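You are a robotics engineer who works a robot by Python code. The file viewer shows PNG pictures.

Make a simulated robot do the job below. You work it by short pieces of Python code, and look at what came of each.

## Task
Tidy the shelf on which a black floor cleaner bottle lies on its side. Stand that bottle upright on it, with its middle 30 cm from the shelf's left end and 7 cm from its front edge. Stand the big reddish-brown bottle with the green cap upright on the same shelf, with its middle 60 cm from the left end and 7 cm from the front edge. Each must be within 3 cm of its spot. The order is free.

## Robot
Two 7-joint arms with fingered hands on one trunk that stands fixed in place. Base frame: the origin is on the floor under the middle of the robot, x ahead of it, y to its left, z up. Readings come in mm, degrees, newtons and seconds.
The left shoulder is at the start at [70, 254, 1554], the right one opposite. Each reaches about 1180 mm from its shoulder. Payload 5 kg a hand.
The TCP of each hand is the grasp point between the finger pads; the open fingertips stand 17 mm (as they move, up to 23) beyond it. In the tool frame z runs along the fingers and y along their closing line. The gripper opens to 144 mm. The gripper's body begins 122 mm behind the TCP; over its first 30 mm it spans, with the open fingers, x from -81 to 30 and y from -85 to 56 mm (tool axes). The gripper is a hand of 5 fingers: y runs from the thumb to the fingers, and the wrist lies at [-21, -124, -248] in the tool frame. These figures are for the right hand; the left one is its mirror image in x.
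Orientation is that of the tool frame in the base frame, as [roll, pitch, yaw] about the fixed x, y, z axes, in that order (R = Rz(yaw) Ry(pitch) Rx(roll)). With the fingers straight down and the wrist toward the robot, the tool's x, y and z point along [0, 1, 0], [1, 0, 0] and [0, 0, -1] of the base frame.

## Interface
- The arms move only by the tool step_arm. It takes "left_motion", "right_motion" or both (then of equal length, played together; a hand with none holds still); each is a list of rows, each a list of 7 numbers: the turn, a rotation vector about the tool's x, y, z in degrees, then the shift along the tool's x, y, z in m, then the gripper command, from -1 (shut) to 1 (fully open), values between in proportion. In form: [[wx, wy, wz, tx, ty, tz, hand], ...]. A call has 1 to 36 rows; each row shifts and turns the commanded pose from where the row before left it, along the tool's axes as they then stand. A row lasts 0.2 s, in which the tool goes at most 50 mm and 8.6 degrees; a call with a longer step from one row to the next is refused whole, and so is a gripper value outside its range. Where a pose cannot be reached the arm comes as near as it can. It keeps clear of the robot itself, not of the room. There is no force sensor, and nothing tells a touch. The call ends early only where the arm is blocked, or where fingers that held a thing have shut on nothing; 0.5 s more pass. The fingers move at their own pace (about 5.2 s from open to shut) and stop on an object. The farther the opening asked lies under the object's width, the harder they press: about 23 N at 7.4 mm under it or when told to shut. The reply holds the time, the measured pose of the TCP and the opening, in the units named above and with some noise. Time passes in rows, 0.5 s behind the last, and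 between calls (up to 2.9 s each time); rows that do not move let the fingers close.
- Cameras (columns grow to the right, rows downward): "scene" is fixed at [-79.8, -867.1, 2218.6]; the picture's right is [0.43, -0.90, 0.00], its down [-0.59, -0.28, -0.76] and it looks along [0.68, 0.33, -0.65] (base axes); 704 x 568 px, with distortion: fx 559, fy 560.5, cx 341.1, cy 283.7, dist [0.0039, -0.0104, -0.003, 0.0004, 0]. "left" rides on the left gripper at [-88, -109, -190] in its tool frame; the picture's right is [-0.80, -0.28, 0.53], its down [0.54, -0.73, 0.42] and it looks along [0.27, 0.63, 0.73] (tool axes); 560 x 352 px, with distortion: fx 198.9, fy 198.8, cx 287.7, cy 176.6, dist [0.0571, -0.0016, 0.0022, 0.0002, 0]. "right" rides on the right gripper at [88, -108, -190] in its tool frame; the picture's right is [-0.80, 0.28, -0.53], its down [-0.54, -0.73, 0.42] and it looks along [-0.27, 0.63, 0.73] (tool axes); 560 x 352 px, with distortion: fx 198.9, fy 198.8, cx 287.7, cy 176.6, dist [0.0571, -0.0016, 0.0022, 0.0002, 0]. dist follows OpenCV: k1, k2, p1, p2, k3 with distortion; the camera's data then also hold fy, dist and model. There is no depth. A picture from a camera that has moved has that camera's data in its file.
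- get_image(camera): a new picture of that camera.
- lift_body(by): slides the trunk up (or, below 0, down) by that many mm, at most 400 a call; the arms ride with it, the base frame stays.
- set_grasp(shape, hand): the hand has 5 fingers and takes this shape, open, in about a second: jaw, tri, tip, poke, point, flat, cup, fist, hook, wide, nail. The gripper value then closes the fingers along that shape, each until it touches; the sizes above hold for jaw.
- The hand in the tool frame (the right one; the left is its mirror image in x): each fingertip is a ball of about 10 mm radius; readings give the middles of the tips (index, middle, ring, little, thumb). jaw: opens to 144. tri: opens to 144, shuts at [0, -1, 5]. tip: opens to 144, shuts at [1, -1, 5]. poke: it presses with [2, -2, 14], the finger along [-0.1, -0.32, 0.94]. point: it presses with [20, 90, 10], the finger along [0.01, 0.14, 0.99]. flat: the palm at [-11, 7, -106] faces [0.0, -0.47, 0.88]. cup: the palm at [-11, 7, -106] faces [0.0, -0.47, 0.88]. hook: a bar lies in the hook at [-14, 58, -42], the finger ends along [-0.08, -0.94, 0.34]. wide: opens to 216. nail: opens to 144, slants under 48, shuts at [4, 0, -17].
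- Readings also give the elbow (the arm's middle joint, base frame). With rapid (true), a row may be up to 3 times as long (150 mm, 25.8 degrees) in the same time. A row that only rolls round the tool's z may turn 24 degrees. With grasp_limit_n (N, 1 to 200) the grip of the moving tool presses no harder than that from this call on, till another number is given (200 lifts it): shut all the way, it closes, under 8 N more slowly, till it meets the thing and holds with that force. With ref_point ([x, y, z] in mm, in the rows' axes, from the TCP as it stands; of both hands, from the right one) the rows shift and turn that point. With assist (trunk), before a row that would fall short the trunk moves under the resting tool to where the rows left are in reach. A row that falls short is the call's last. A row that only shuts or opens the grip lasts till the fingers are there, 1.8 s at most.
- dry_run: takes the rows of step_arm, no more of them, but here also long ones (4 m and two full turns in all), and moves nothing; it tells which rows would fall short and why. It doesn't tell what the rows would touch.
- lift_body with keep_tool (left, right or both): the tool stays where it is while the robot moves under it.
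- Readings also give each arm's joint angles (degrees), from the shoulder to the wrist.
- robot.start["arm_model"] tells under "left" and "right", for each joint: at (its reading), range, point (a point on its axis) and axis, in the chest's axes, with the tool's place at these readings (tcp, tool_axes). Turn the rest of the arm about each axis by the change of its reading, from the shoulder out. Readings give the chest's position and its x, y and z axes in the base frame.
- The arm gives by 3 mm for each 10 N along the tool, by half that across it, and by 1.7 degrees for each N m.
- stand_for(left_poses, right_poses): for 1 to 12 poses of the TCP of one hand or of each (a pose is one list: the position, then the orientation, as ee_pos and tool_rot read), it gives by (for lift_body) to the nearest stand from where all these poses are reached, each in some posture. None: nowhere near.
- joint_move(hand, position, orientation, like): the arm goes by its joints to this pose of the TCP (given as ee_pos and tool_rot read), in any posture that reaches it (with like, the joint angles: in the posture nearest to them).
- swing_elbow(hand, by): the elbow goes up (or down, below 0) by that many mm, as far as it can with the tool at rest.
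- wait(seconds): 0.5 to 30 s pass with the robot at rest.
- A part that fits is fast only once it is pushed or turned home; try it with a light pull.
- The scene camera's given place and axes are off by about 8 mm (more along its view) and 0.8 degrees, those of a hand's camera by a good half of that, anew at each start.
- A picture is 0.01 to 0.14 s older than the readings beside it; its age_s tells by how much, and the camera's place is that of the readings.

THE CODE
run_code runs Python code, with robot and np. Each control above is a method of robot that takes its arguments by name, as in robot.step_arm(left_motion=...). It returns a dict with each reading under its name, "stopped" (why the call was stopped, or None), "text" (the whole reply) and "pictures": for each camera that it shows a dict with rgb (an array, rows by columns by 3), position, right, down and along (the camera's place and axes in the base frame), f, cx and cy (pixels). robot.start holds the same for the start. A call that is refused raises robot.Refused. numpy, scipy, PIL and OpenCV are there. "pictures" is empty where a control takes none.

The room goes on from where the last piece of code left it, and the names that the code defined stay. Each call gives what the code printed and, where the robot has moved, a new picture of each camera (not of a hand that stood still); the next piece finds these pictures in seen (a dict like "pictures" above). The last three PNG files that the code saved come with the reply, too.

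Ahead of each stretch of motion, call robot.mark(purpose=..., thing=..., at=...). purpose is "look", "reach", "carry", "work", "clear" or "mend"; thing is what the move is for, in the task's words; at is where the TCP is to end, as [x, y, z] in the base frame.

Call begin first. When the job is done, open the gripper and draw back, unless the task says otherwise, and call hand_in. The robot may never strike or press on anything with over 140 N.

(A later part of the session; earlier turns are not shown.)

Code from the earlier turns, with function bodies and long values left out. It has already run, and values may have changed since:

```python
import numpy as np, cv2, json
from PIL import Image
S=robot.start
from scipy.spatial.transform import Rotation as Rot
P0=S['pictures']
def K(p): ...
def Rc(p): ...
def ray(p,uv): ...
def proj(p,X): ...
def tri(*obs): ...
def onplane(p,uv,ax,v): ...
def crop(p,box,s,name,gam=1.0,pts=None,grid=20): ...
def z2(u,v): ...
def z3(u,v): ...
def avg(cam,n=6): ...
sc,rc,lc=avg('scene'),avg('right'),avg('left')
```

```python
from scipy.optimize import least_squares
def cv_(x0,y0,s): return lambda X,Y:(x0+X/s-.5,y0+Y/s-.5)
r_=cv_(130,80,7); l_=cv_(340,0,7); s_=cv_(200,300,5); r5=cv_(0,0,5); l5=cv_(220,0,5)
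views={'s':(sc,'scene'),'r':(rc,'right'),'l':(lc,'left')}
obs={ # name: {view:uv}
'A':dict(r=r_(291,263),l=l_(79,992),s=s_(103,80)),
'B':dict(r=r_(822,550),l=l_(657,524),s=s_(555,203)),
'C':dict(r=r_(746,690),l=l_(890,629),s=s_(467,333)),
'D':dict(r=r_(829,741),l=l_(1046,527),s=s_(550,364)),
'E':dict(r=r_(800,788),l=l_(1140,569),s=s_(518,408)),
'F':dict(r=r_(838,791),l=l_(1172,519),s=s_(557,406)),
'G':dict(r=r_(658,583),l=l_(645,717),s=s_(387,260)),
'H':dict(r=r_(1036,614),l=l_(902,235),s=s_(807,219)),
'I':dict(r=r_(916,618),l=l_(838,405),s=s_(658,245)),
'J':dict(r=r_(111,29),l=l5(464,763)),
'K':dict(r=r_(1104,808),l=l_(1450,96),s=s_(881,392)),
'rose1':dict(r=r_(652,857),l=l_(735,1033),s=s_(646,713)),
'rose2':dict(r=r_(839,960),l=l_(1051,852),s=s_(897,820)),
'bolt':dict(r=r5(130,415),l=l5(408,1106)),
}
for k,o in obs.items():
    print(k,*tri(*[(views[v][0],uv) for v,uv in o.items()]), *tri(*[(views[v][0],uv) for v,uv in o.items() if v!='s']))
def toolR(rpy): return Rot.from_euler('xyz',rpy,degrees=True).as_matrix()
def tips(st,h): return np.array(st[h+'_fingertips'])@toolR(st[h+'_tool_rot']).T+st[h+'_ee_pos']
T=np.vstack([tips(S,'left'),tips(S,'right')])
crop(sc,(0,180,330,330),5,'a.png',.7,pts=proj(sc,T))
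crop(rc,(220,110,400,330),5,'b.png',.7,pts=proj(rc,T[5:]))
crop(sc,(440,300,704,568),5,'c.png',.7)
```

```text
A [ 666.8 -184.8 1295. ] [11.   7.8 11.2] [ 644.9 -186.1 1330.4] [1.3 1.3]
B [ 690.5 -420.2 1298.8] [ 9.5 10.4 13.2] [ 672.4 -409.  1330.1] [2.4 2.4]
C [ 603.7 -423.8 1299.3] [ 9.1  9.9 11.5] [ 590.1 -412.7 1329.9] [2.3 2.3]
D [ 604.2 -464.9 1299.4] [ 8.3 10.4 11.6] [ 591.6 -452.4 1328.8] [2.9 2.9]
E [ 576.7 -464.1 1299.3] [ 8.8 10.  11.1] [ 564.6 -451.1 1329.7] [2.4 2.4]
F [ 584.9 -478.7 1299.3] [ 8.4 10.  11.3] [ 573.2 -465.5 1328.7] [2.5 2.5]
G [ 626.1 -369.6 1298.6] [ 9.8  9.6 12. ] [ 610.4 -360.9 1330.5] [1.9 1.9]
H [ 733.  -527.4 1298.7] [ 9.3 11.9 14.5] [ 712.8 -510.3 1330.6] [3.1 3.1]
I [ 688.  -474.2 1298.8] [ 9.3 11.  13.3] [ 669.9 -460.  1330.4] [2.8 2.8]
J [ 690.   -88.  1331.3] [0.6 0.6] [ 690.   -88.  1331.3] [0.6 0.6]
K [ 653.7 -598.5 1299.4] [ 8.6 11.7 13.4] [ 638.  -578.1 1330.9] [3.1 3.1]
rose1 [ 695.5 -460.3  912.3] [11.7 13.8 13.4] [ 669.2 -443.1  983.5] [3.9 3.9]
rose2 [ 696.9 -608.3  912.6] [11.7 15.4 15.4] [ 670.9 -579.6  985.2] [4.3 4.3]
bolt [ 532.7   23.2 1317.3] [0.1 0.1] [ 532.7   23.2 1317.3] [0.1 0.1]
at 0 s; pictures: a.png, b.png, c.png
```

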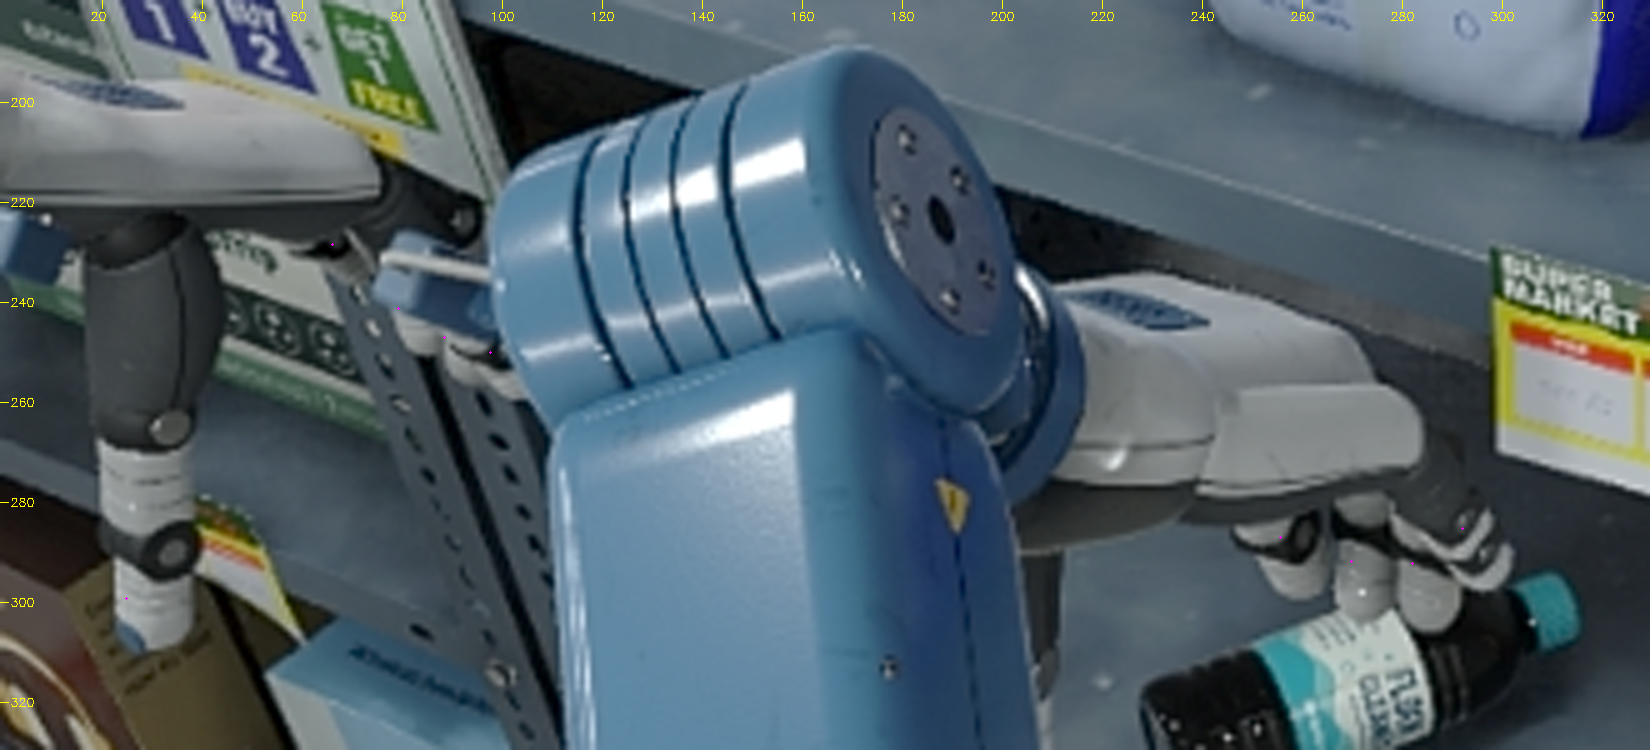

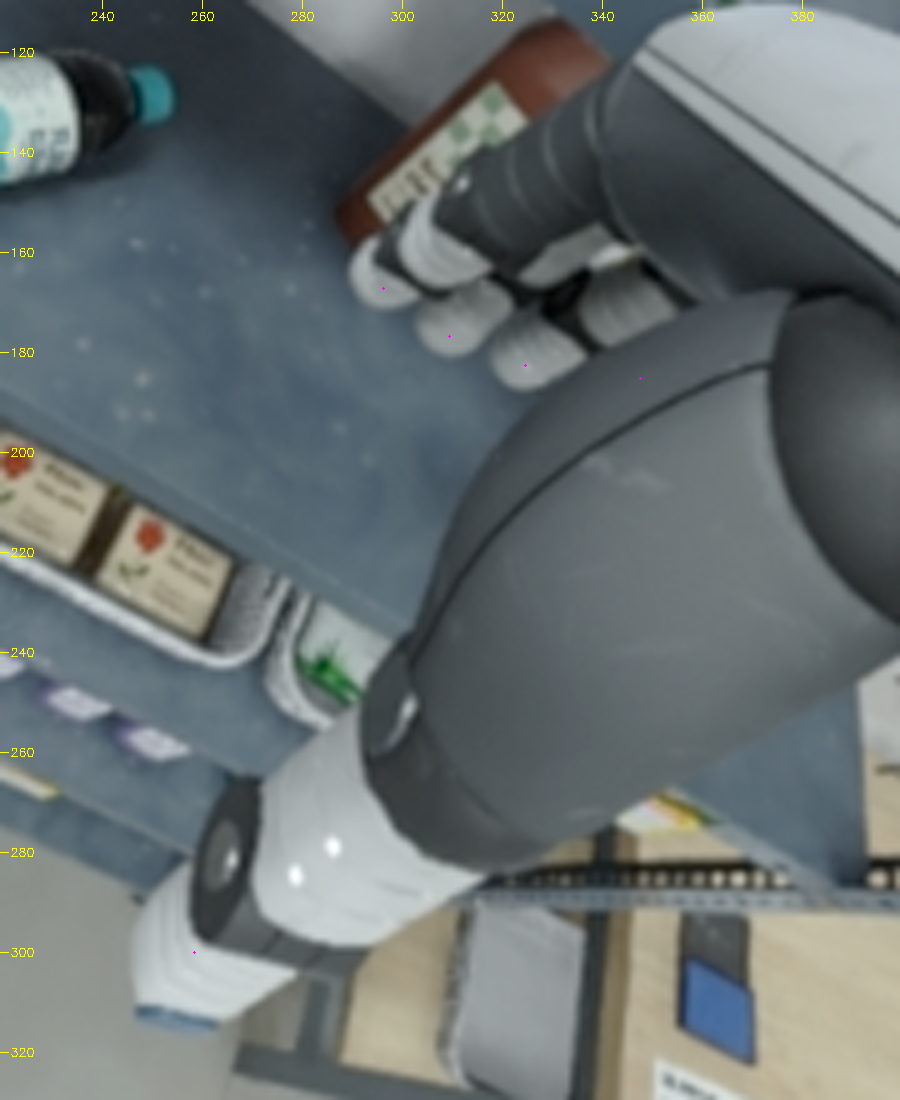

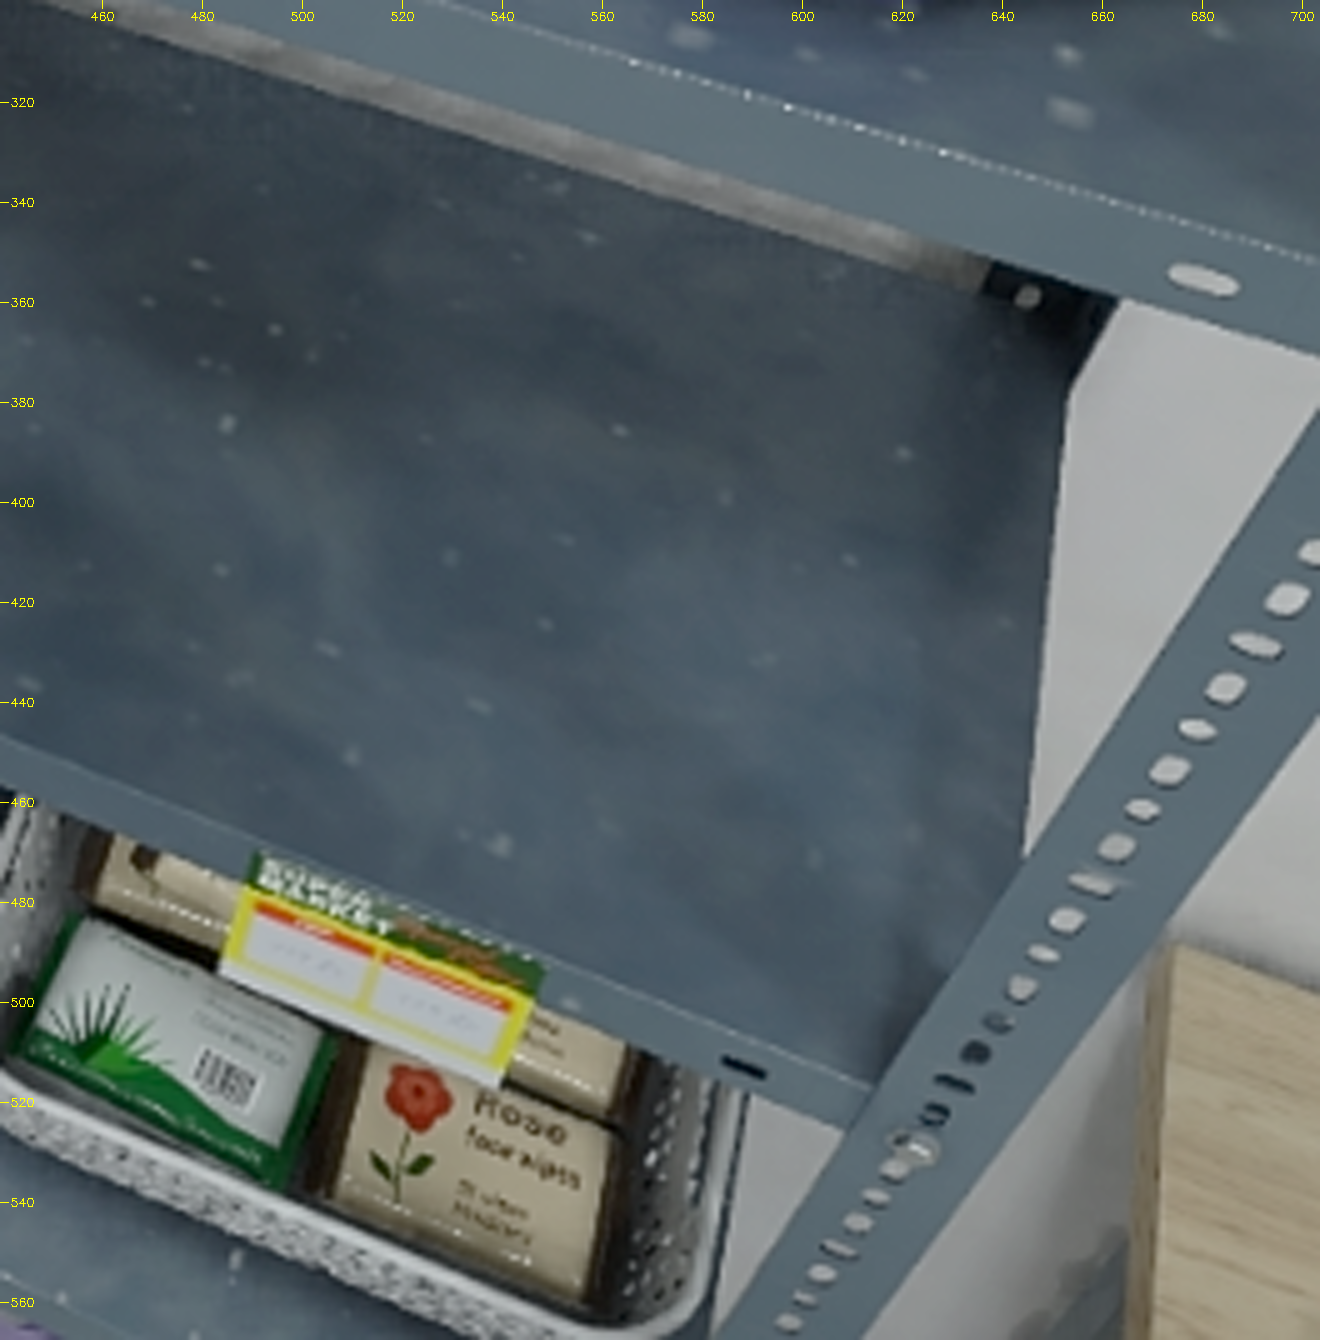

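```python
sA=cv_(0,180,5); sB=cv_(440,300,5); rB=cv_(220,110,5)
obs['bolt']['s']=sA(500,676)
obs['circ']=dict(s=z2(587,370),r=z3(1103,137))
obs['lab']=dict(s=s_(167,451),r=r_(323,708),l=l_(573,1166))
known=[('s',sA(1293,570),T[5],2.),('s',sA(1362,595),T[6],2.),('s',sA(1428,602),T[7],2.),('s',sA(152,620),T[4],2.)]
lines={
'front':[('s',s_(70,286)),('s',s_(550,470)),('s',s_(1000,655)),('s',sB(0,735)),('s',sB(870,1087)),('r',r_(420,632)),('r',r_(800,857)),('r',r5(190,415)),('r',r5(560,620)),('l',l_(150,1250)),('l',l_(640,955)),('l',l_(1530,432)),('l',l5(420,1068))],
'back':[('r',r5(860,175)),('r',r5(1395,588)),('r',r_(1200,385)),('l',l_(0,465)),('l',l_(540,0)),('l',l5(245,627)),('s',sB(50,5)),('s',sB(975,297))],
'left':[('r',r5(165,305)),('r',r5(740,115)),('l',l5(315,1000)),('l',l5(283,900))],
'right':[('s',sB(1070,400)),('s',sB(1025,850)),('r',rB(857,700)),('r',rB(868,860))],
'utop':[('s',sB(633,62)),('s',sB(943,152)),('s',sB(1310,261)),('s',sA(1000,112)),('r',r5(1225,5)),('r',r5(1390,170)),('l',z3(530,148)),('l',z3(608,70))],
'ubot':[('s',sB(985,258)),('s',sB(1315,358)),('s',sA(1000,186)),('s',sA(470,28)),('r',r5(1025,0)),('r',r5(1398,335)),('r',r_(1410,225)),('l',z3(555,285)),('l',z3(825,0))]}
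onshelf=set('ABCDEFGHIJK')
def corr(p,c):
    q=dict(p); R=Rc(p); 
    u,_,vt=np.linalg.svd(R); R=u@vt
    q['position']=p['position']+R@c[:3]; R=R@Rot.from_rotvec(np.radians(c[3:])).as_matrix()
    q['right'],q['down'],q['along']=R.T; return q
cams=['scene','right','left']
def shelf_lines(g):
    h,xf,xb,yl,yr,zt,zb,th=g; th=np.radians(th)
    ex=np.array([np.cos(th),np.sin(th),0]); ey=np.array([-np.sin(th),np.cos(th),0]); ez=np.array([0,0,1.])
    return dict(front=(xf*ex+h*ez,ey),back=(xb*ex+h*ez,ey),left=(yl*ey+h*ez,ex),right=(yr*ey+h*ez,ex),utop=(xf*ex+zt*ez,ey),ubot=(xf*ex+zb*ez,ey))
def bundle(verbose=True):
    names=list(obs)
    X0=[tri(*[(views[v][0],uv) for v,uv in obs[n].items()])[0] for n in names]
    x0=np.r_[np.zeros(18),[1320,540,900,40,-1100,1690,1660,0],np.ravel(X0)]
    def f(x,lab=None):
        C={c:x[6*i:6*i+6] for i,c in enumerate(cams)}; g=x[18:26]; X=x[26:].reshape(-1,3)
        V={k:corr(p,C[c]) for k,(p,c) in views.items()}
        r=[]
        def add(n,v):
            r.extend(np.atleast_1d(v))
            if lab is not None and np.max(np.abs(v))>2: lab.append((n,np.round(v,1)))
        add('ps',C['scene']/[6,6,10,.55,.55,.55]);add('pr',C['right']/[3.3,3.3,5,.3,.3,.3]);add('pl',C['left']/[3.3,3.3,5,.3,.3,.3])
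        for n,P in zip(names,X):
            for v,uv in obs[n].items(): add(n+v,(proj(V[v],P)[0]-uv)/.4)
            if n in onshelf: add(n+'z',(P[2]-g[0])/.3)
        for v,uv,P,s in known: add('k',(proj(V[v],P)[0]-uv)/s)
        L=shelf_lines(g)
        for n,ol in lines.items():
            a,e=L[n]
            for v,uv in ol:
                o,d=ray(V[v],uv); nn=np.cross(a-o,e); nn/=np.linalg.norm(nn); add(n+v,nn@d*V[v]['f']/.5)
        return np.array(r)
    s=least_squares(f,x0); lab=[]; f(s.x,lab)
    sd=np.sqrt(np.diag(np.linalg.inv(s.jac.T@s.jac)))
    C={c:s.x[6*i:6*i+6] for i,c in enumerate(cams)}
    if verbose:
        with np.printoptions(precision=2): print(C,'\n',s.x[18:26],'\n',sd[18:26],s.cost,lab)
    return C,s.x[18:26],dict(zip(names,s.x[26:].reshape(-1,3)))
C,G,PT=bundle()
print(PT)
V={k:corr(p,C[c]) for k,(p,c) in views.items()}
print('cap',tri((V['s'],z2(620,605)),(V['r'],r_(843,343)),(V['l'],l_(360,440))))
print('bottom',tri((V['s'],s_(160,160)),(V['r'],r_(417,415)),(V['l'],l_(345,890))))
```

```text
{'scene': array([-15.51, -28.53,  -5.7 ,  -1.  ,   0.77,  -0.55]), 'right': array([ 2.6 ,  9.5 , -2.97,  0.06, -0.26, -0.1 ]), 'left': array([-0.86,  6.65,  6.83, -0.93, -0.33,  0.73])} 
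 [ 1278.52   556.39   973.43    80.72 -1150.13  1705.12  1673.69     0.2 ] 
 [4.75 3.28 6.35 5.08 6.45 2.4  2.5  0.2 ] 387.8034632878227 [('ps', array([-2.6, -4.8, -0.6, -1.8,  1.4, -1. ])), ('pr', array([ 0.8,  2.9, -0.6,  0.2, -0.9, -0.3])), ('pl', array([-0.3,  2. ,  1.4, -3.1, -1.1,  2.4])), ('Ar', array([6. , 2.7])), ('As', array([-7.7, -3.1])), ('Es', array([0.5, 2.4])), ('Fs', array([0.7, 2.2])), ('Hs', array([-1.2, -2.2])), ('Jl', array([-2.4,  2. ])), ('rose1r', array([2.5, 1.1])), ('boltr', array([-6.6, -5.3])), ('bolts', array([13.6,  5.8])), ('labs', array([-4.4,  3.2])), ('labr', array([ 4.8, -0.7])), ('k', array([-2.1, -0.3])), ('fronts', np.float64(3.2)), ('frontr', np.float64(-2.1)), ('frontr', np.float64(-2.9)), ('backr', np.float64(2.5)), ('backr', np.float64(2.2)), ('backs', np.float64(-2.4)), ('backs', np.float64(-3.1)), ('leftr', np.float64(-2.2)), ('rights', np.float64(2.2)), ('utopr', np.float64(2.5)), ('utopl', np.float64(-2.3)), ('ubots', np.float64(-2.8)), ('ubots', np.float64(-5.5)), ('ubotr', np.float64(2.1))]
{'A': array([ 672.9, -176.7, 1278.3]), 'B': array([ 699.7, -417.3, 1278.4]), 'C': array([ 611. , -421. , 1278.6]), 'D': array([ 611.7, -462.9, 1278.6]), 'E': array([ 583.2, -462.3, 1278.7]), 'F': array([ 591.8, -477. , 1278.7]), 'G': array([ 633.5, -365.6, 1278.5]), 'H': array([ 743.2, -526.5, 1278.3]), 'I': array([ 697.2, -472.4, 1278.4]), 'J': array([ 721.4,  -63.9, 1278.6]), 'K': array([ 662.5, -599. , 1278.5]), 'rose1': array([ 710.5, -460.2,  863.1]), 'rose2': array([ 710.8, -613.9,  865. ]), 'bolt': array([ 532.4,   38.8, 1298.8]), 'circ': array([ 608.6, -445.8, 1753. ]), 'lab': array([ 556.6, -280.2, 1173.5])}
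cap (array([ 787.4, -371.5, 1311.6]), array([6.1, 3.6, 3.1]))
bottom (array([ 618.4, -256.9, 1309.8]), array([2.4, 3.5, 1.6]))
at 0 s; pictures: none, as the robot has not moved
```

```python
del obs['bolt']['s']
obs['bolt2']=dict(s=sA(500,676),l=l5(322,1160))
C,G,PT=bundle()
print(PT)
V={k:corr(p,C[c]) for k,(p,c) in views.items()}
print('cap',tri((V['s'],z2(620,605)),(V['r'],r_(843,343)),(V['l'],l_(360,440))))
print('bottom',tri((V['s'],s_(160,160)),(V['r'],r_(417,415)),(V['l'],l_(345,890))))
```

```text
{'scene': array([ 4.93, -4.95, -2.88,  0.56, -0.6 , -0.69]), 'right': array([-0.87,  3.03,  2.02, -0.2 ,  0.5 , -0.16]), 'left': array([ 2.26,  0.75,  3.  , -0.22,  0.14,  0.55])} 
 [ 1309.39   546.55   949.65    52.29 -1120.83  1711.34  1681.81     0.09] 
 [4.49 3.18 6.1  4.9  6.14 2.32 2.4  0.2 ] 34.914100513452986 [('fronts', np.float64(-2.8)), ('ubots', np.float64(-2.5))]
{'A': array([ 656.2, -187.7, 1309.4]), 'B': array([ 682.7, -418. , 1309.4]), 'C': array([ 597.8, -421.6, 1309.4]), 'D': array([ 598.7, -461.9, 1309.4]), 'E': array([ 571.4, -461.3, 1309.4]), 'F': array([ 579.7, -475.4, 1309.4]), 'G': array([ 619.1, -368.3, 1309.4]), 'H': array([ 725. , -523.6, 1309.4]), 'I': array([ 680.6, -471.2, 1309.4]), 'J': array([ 703.4,  -86.4, 1309.4]), 'K': array([ 647.8, -593.8, 1309.3]), 'rose1': array([ 685.8, -457.7,  934.4]), 'rose2': array([ 688.3, -603.3,  932.5]), 'bolt': array([ 544.3,   33.1, 1288.6]), 'circ': array([ 609.3, -442.9, 1753.4]), 'lab': array([ 544.3, -287.3, 1213. ]), 'bolt2': array([ 545.2,   92.8, 1286.4])}
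cap (array([ 762.5, -374. , 1346. ]), array([2.8, 0.9, 2. ]))
bottom (array([ 602. , -264.9, 1342.7]), array([2.1, 1.5, 0.7]))
at 0 s; pictures: none, as the robot has not moved
```

```python
H,XF=G[0],G[1]
print('upper tag',[onplane(V['s'],z2(*p),0,XF-2) for p in [(597,459),(716,488),(717,572),(598,541)]])
print('sign',[onplane(V['s'],z2(*p),0,XF-5) for p in [(103,143),(203,440),(0,125)]])
print('sign E corner', tri((V['s'],z2(156,347)),(V['l'],z3(371,383))), tri((V['s'],z2(138,293)),(V['l'],z3(186,156))),tri((V['s'],z2(156,347)),(V['l'],z3(437,311))))
# top view of shelf plane
def topview(p,z,x0=500,x1=1000,y0=-800,y1=100,s=1.5):
    ys=np.arange(y1,y0,-1/s); xs=np.arange(x1,x0,-1/s)
    Y,X=np.meshgrid(ys,xs); P=np.c_[X.ravel(),Y.ravel(),np.full(X.size,z)]
    c=(P-p['position'])@Rc(p); n=c[:,:2]/c[:,2:]; r2=(n**2).sum(1); k1,k2,p1,p2,_=p['dist']; f=1+k1*r2+k2*r2**2
    u=(n[:,0]*f+2*p1*n[:,0]*n[:,1]+p2*(r2+2*n[:,0]**2))*p['f']+p['cx']; v=(n[:,1]*f+p1*(r2+2*n[:,1]**2)+2*p2*n[:,0]*n[:,1])*p['fy']+p['cy']
    u[(c[:,2]<0)|(r2>6)]=-9
    a=cv2.remap(p['rgb'],u.reshape(X.shape).astype('f'),v.reshape(X.shape).astype('f'),cv2.INTER_CUBIC)
    a=(255*(a/255.)**.7).astype(np.uint8)
    for x in range(x0,x1,50): cv2.line(a,(0,int((x1-x)*s)),(12,int((x1-x)*s)),(255,255,0)); cv2.putText(a,str(x),(14,int((x1-x)*s)+4),0,.4,(255,255,0))
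    for y in range(y0,y1,50): cv2.line(a,(int((y1-y)*s),0),(int((y1-y)*s),12),(255,255,0)); cv2.putText(a,str(y),(int((y1-y)*s)-15,24),0,.4,(255,255,0))
    return a
for k in 'srl': Image.fromarray(topview(V[k],H)).save(f't_{k}.png')
```

```text
upper tag [array([ 544.6, -487.5, 1719.6]), array([ 544.6, -590.9, 1725.5]), array([ 544.6, -593.7, 1643.6]), array([ 544.6, -483.8, 1635.6])]
sign [array([ 541.6,  -30.4, 1892. ]), array([ 541.6,  -33.5, 1602. ]), array([ 541.6,   96.3, 1886.9])]
sign E corner (array([ 558.2,   28.1, 1689.8]), array([13.2, 13.2])) (array([ 535.7,  -16.5, 1759.3]), array([2., 2.])) (array([ 538.2,  -14.6, 1702.3]), array([0.4, 0.4]))
at 0 s; pictures: t_s.png, t_r.png, t_l.png
```

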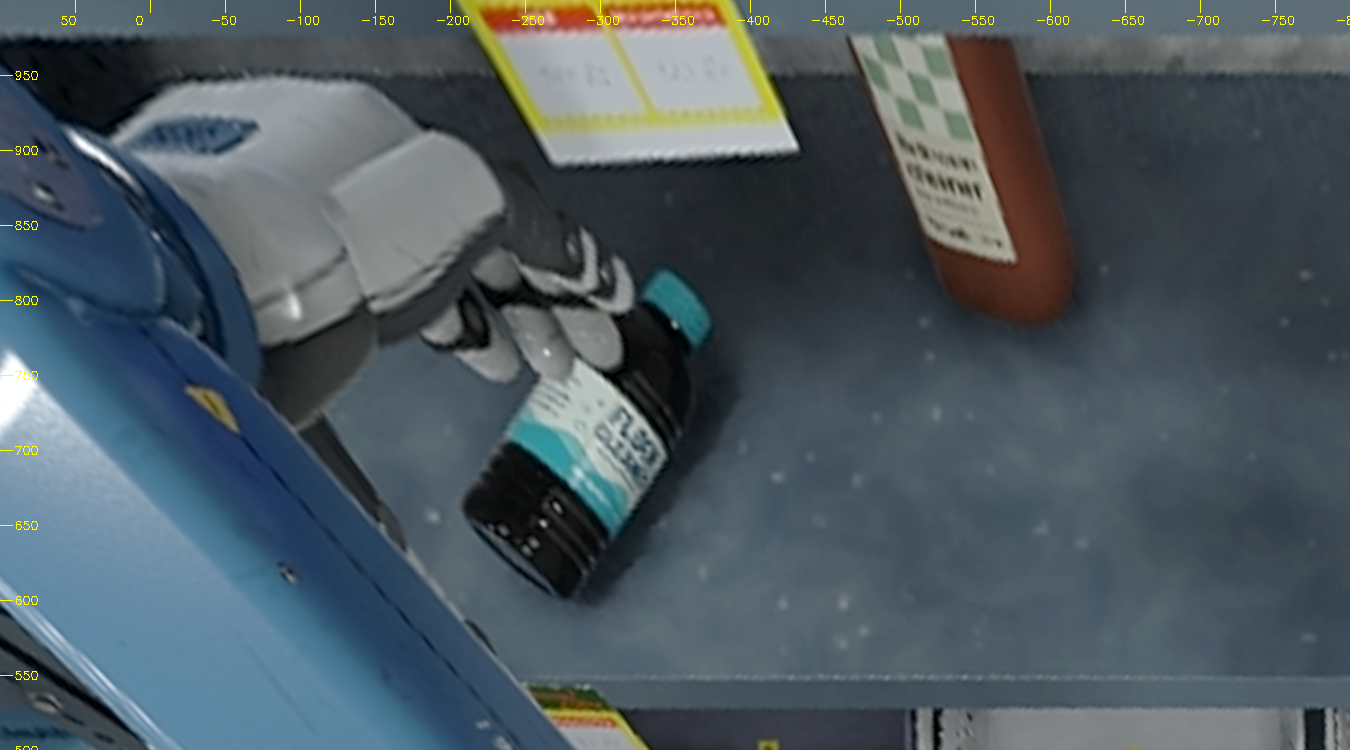

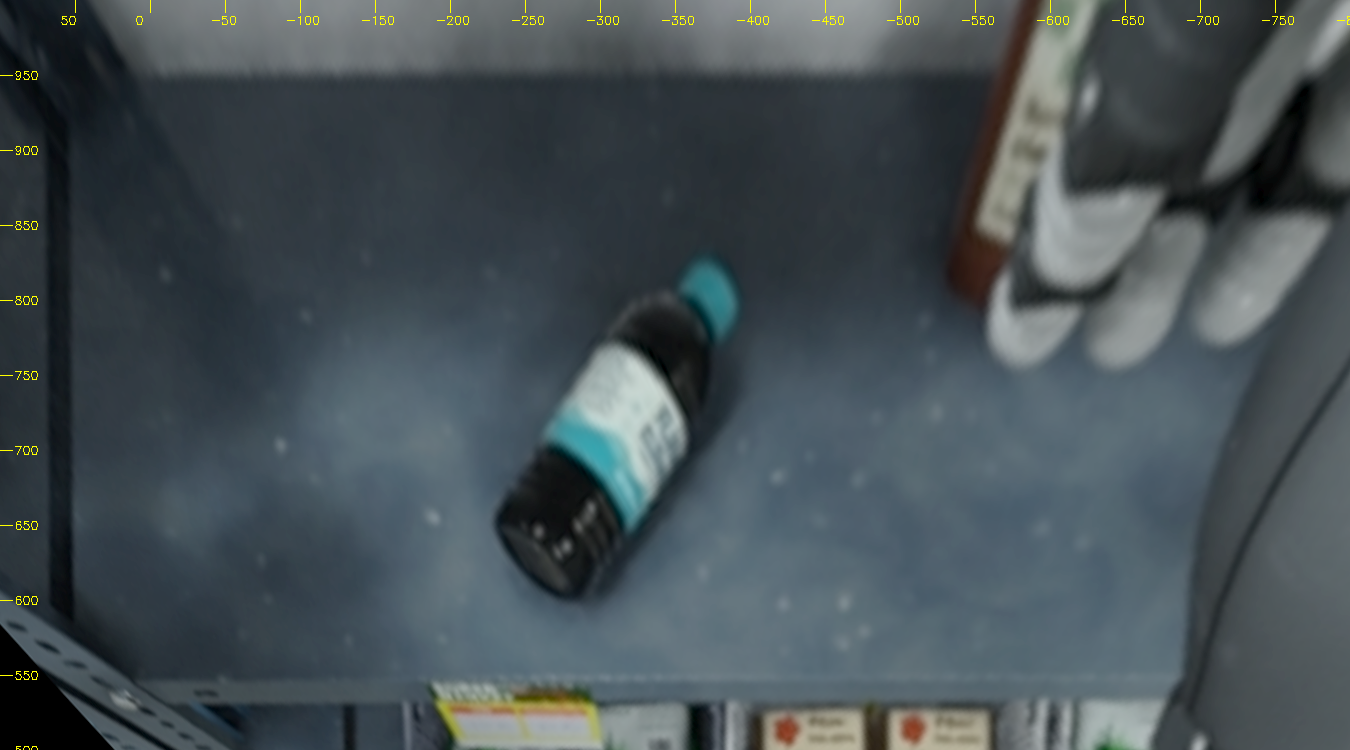

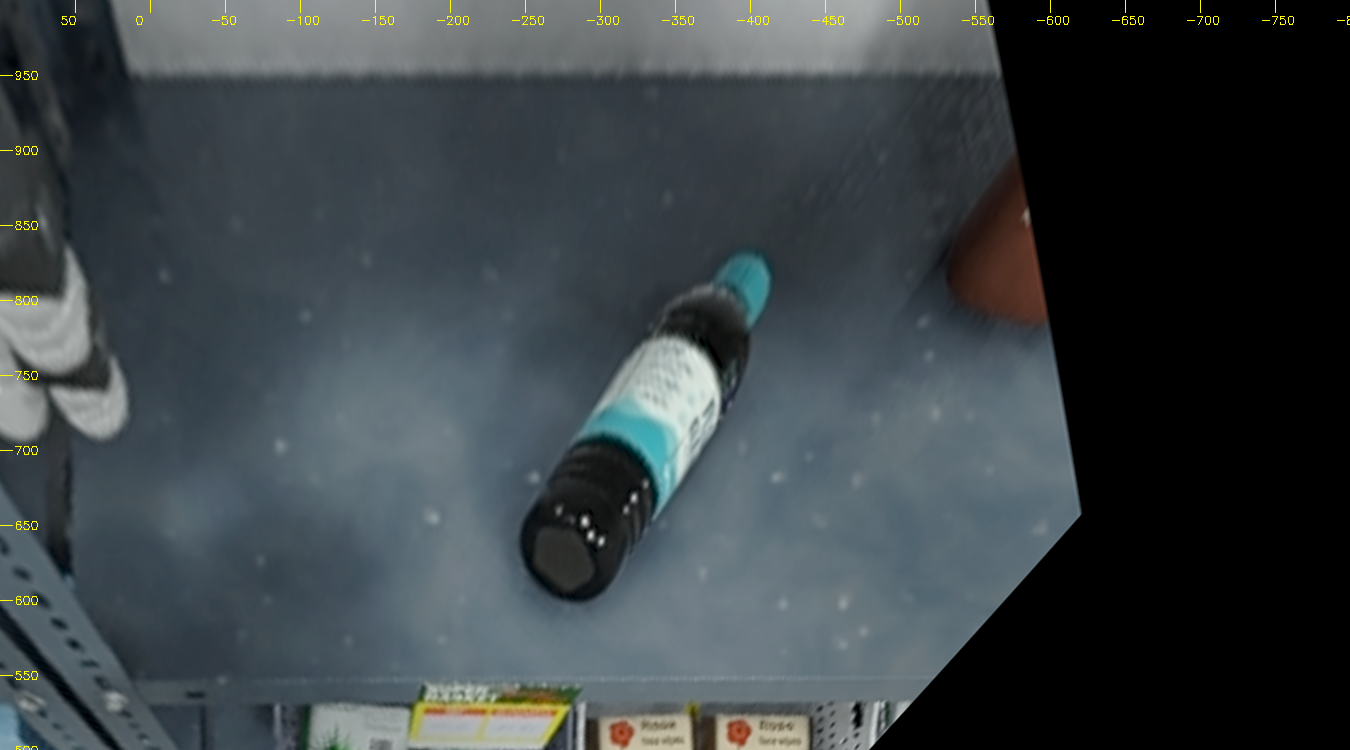

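```python
s6=cv_(200,250,6)
sil=[('s',s6(302,352)),('s',s6(360,521)),('s',s6(520,457)),('s',s6(400,313)),('s',s6(200,388)),('s',s6(262,557)),
('r',r_(540,305)),('r',r_(680,283)),('r',r_(585,479)),('r',r_(725,449)),('r',r_(430,320)),
('l',l_(236,750)),('l',l_(470,720)),('l',l_(470,580)),('l',l_(232,860)),('l',l_(468,840))]
def f(x):
    az=np.radians(x[0]); a=np.array([np.cos(az),np.sin(az),0]); n=np.array([-a[1],a[0],0]); c=np.array([602,-265,x[2]])+n*x[1]
    r=[]
    for v,uv in sil:
        o,d=ray(V[v],uv); m=np.cross(a,d); m/=np.linalg.norm(m); r.append(abs(m@(c-o))-x[3])
    return r
s=least_squares(f,[-34,0,1343,34]); print(s.x,np.array(s.fun))
az=np.radians(s.x[0]); aB=np.array([np.cos(az),np.sin(az),0]); nB=np.array([-aB[1],aB[0],0]); B0=np.array([602,-265,s.x[2]])+nB*s.x[1]; RB=s.x[3]
up=np.array([0,0,1.])
def ring(c,a,r,n=40):
    u=np.cross(a,[.3,.5,.7]);u/=np.linalg.norm(u);v=np.cross(a,u);t=np.linspace(0,2*np.pi,n)[:,None];return c+r*(np.cos(t)*u+np.sin(t)*v)
prof=[(0,24),(8,RB),(65,RB),(135,RB),(183,17),(203,17)]
M=np.vstack([ring(B0+aB*h,aB,r) for h,r in prof])
print('label BL',tri((V['s'],s6(1078,370)),(V['r'],r_(1143,485)),(V['l'],l_(772,10))))
Lbl=tri((V['s'],s6(1078,370)),(V['r'],r_(1143,485)),(V['l'],l_(772,10)))[0]
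print('label BR',onplane(V['s'],s6(1203,438),2,Lbl[2]))
print('label TL',onplane(V['r'],r_(1325,325),0,Lbl[0]), 'shoulder',onplane(V['r'],r_(1370,245),0,825))
print('green bit',onplane(V['r'],z3(1095,330),0,545))
def rrect(c,th,w,d,r,z,n=8):
    pts=[]
    for i,(sx,sy) in enumerate([(1,1),(-1,1),(-1,-1),(1,-1)]):
        for t in np.linspace(i*np.pi/2,(i+1)*np.pi/2,n): pts.append([sx*(d/2-r)+r*np.cos(t),sy*(w/2-r)+r*np.sin(t),0])
    return np.array(pts)@Rot.from_euler('z',th,degrees=True).as_matrix().T+[c[0],c[1],z]
M2=np.vstack([rrect((815,-574),-15,88,56,20,H+z) for z in (5,60,120,180)])
MM=np.vstack([M,M2])
crop(V['s'],(200,250,440,370),6,'a.png',.7,pts=proj(V['s'],MM))
crop(V['r'],(170,90,370,180),7,'b.png',.7,pts=proj(V['r'],MM))
crop(V['l'],(340,0,500,150),7,'c.png',.7,pts=proj(V['l'],MM))
```

```text
[ -33.5    0.2 1342.8   33.8] [-0.5 -0.1 -0.8  0.6 -0.1 -0.8 -0.3  1.5  1.4  1.8 -0.8  0.2 -0.3  0.  -0.5 -1.3]
label BL (array([ 797.3, -534.9, 1355. ]), array([2.2, 1.2, 1.3]))
label BR [ 781.3 -592.2 1355. ]
label TL [ 797.3 -537.1 1493.6] shoulder [ 825.  -532.9 1520.1]
green bit [ 545.  -487.6 1716.7]
at 0 s; pictures: a.png, b.png, c.png
```

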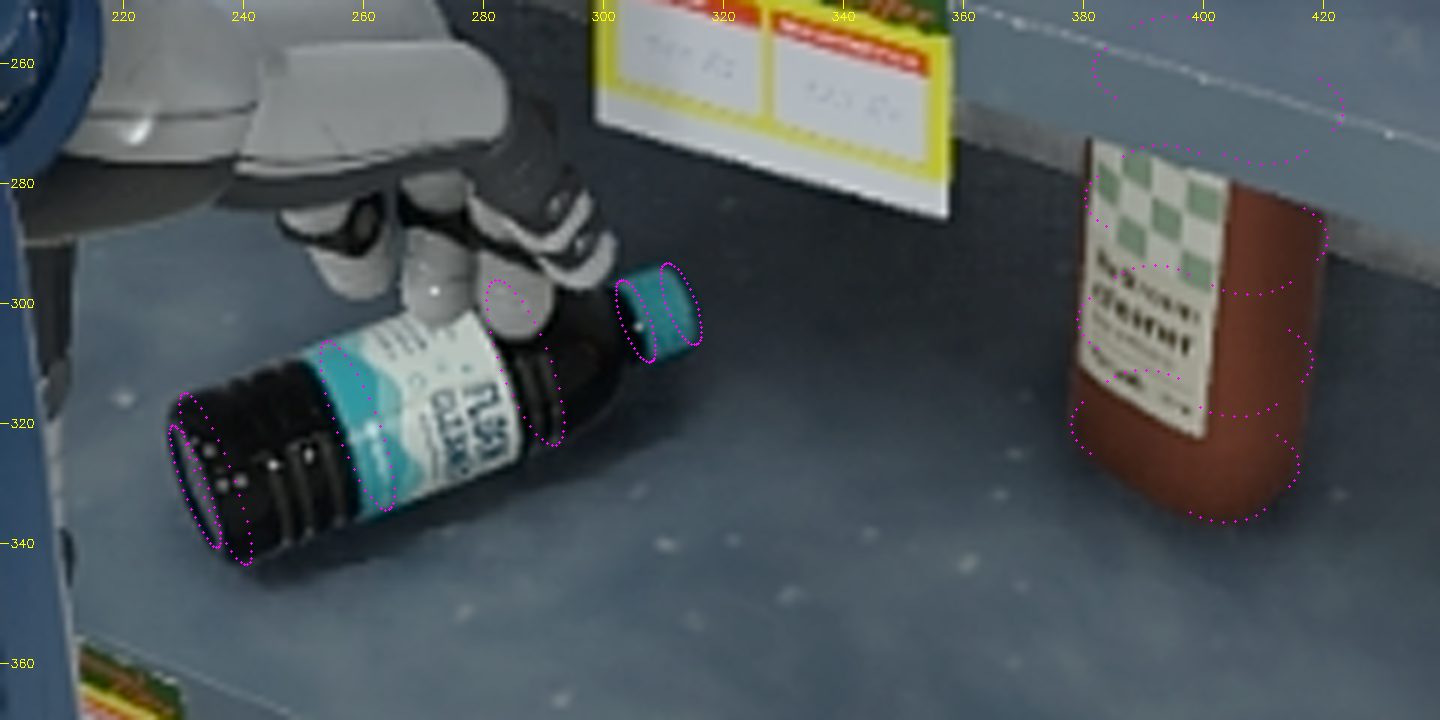

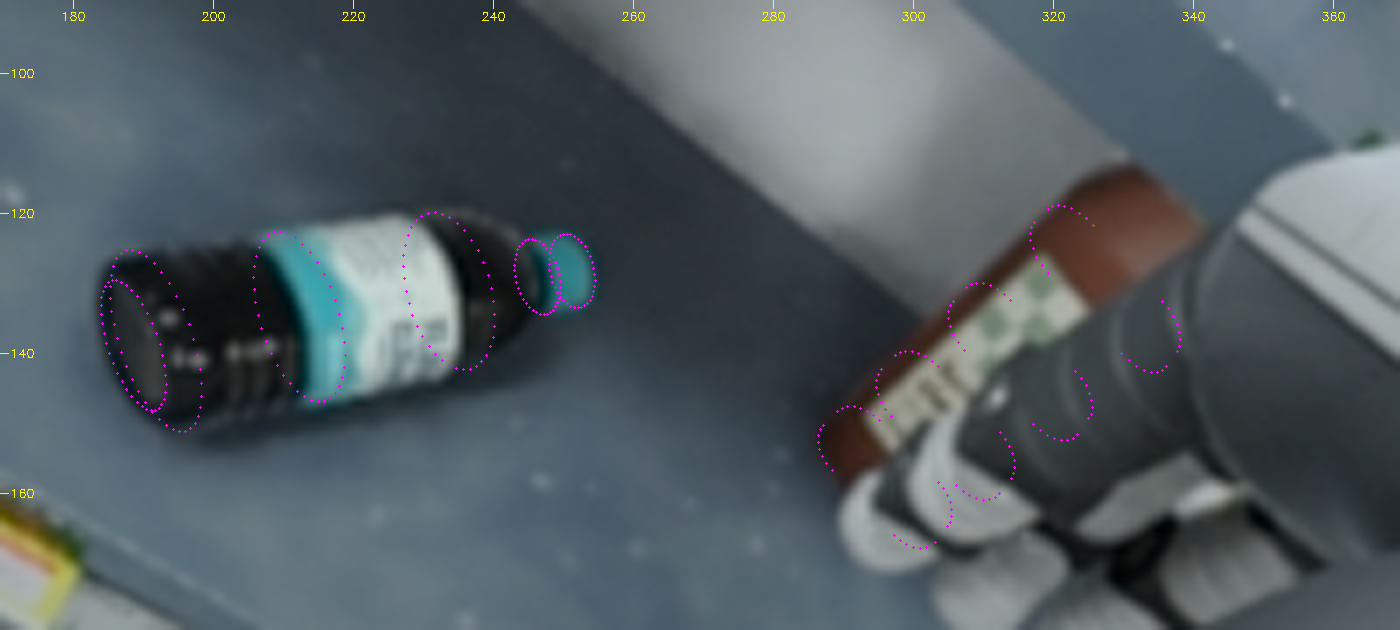

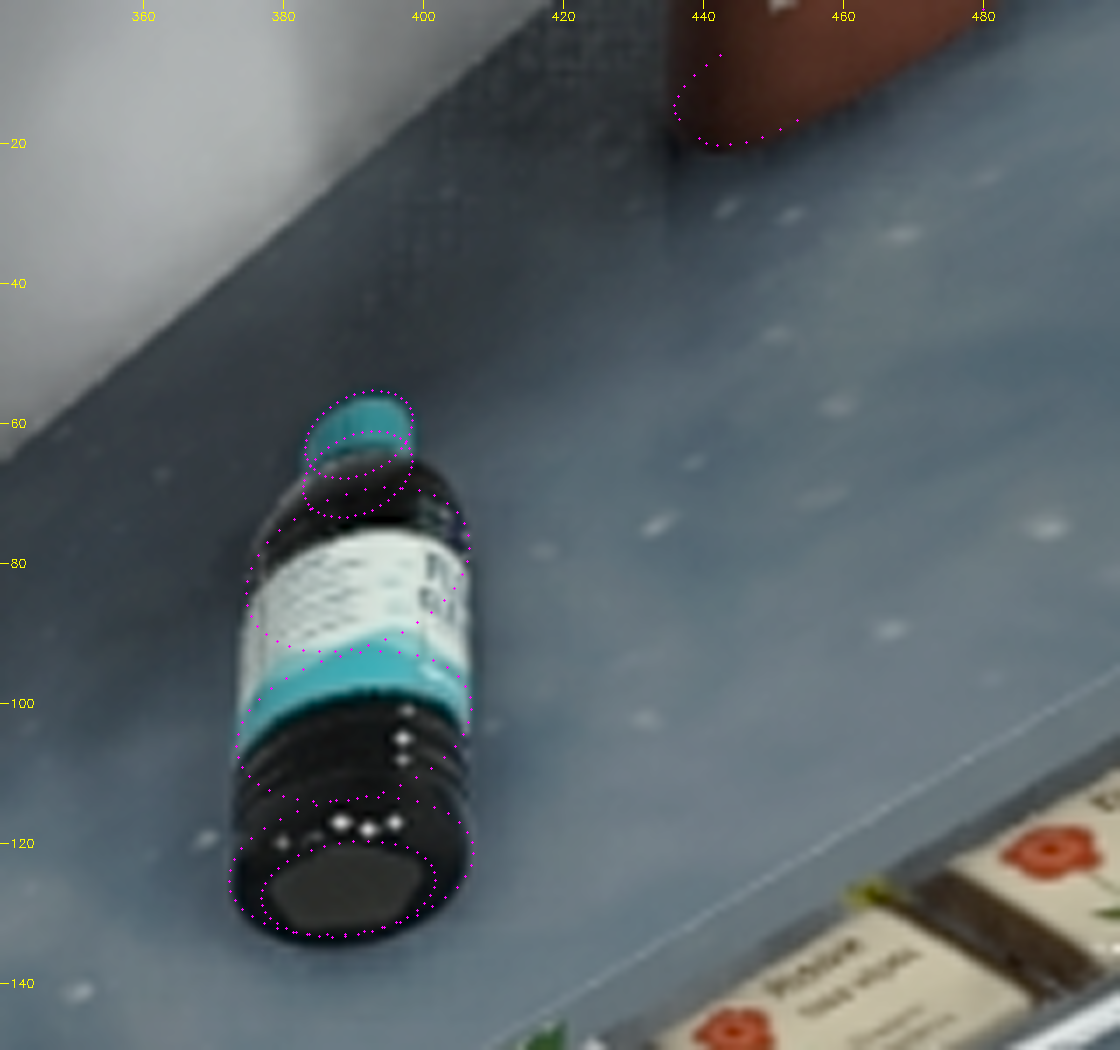

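```python
AM=S['arm_model']
def rotm(a,t):
    a=np.array(a,float);a/=np.linalg.norm(a);Kx=np.array([[0,-a[2],a[1]],[a[2],0,-a[0]],[-a[1],a[0],0]]);return np.eye(3)+np.sin(t)*Kx+(1-np.cos(t))*Kx@Kx
def orth(R): u,_,vt=np.linalg.svd(R); return u@vt
CH0=np.array(S['chest position']); CA=np.array(S['chest axes']).T
TA={h:orth(np.array(AM[h]['tool_axes']).T) for h in AM}
def fk(h,q,dz=0):
    m=AM[h];R=CA.copy();t=CH0+[0,0,dz];pts=[];axs=[]
    for i in range(7):
        p=np.array(m['point'][i]);pts.append(R@p+t);axs.append(R@m['axis'][i])
        Ri=rotm(m['axis'][i],np.radians(q[i]-m['at'][i])); t=t+R@(p-Ri@p);R=R@Ri
    return R@m['tcp']+t,R@TA[h],np.array(pts),np.array(axs)
for h in AM:
    p,R,pts,axs=fk(h,S[h+'_joint angles']);print(p,S[h+'_ee_pos'],pts[3],S[h+'_elbow'],(pts[5]-p)@R)
def ik(h,p,R,q0,dz=0,it=40):
    q=np.array(q0,float);rg=np.array(AM[h]['range'])
    for k in range(it):
        P,Rr,pts,axs=fk(h,q,dz);e=np.r_[(p-P)/300,Rot.from_matrix(R@Rr.T).as_rotvec()]
        if np.linalg.norm(e)<1e-4: break
        J=np.vstack([np.cross(axs,P-pts).T/300,axs.T]);dq=J.T@np.linalg.solve(J@J.T+1e-3*np.eye(6),e)
        dq*=min(1,.4/np.abs(dq).max());q=np.clip(q+np.degrees(dq),rg[:,0],rg[:,1])
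    return q,np.linalg.norm(e)
def Rlie(t):
    t=np.radians(t);z=-up*np.cos(t)+aB*np.sin(t);x=-(aB*np.cos(t)+up*np.sin(t));return np.array([x,np.cross(z,x),z]).T
def rpy(R): return Rot.from_matrix(R).as_euler('xyz',degrees=True)
rng=np.random.default_rng(0)
def sols(h,p,R,dz,n=60):
    rg=np.array(AM[h]['range']);out=[]
    for i in range(n):
        q,e=ik(h,p,R,rng.uniform(rg[:,0],rg[:,1]),dz)
        if e<1e-3: out.append(q)
    return out
pg=B0+aB*112
for dz in (0,-200):
    print('dz',dz)
    L=sols('left',pg,Rlie(10),dz)
    for q in sorted(L,key=lambda q:(q[5]>0,fk('left',q,dz)[2][3][2])):
        pts=fk('left',q,dz)[2];print(q,pts[3],pts[5])
print(robot.stand_for(left_poses=[list(pg)+list(rpy(Rlie(10)))])['text'])
print(robot.dry_run(left_motion=[[0,0,0,0,0,0.1,1]])['text'])
```

```text
[ 409.   -54.3 1562.5] [414.2, -58.0, 1561.2] [ 453.3  366.6 1799.3] [451.0, 366.5, 1798.1] [  21.2 -124.3 -248.2]
[ 380.3 -460.2 1638.7] [385.8, -463.1, 1636.4] [ -41.8 -697.1 1657.1] [-43.9, -695.8, 1657.6] [ -21.3 -124.3 -248.1]
dz 0
dz -200
by: None
every row is in reach
left fingertips at the last pose, as now bent (base frame): [[493.0, -66.0, 1457.0], [494.0, -41.0, 1456.0], [495.0, -18.0, 1462.0], [492.0, 4.0, 1488.0], [329.0, -57.0, 1459.0]]
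at 0 s; pictures: scene
```

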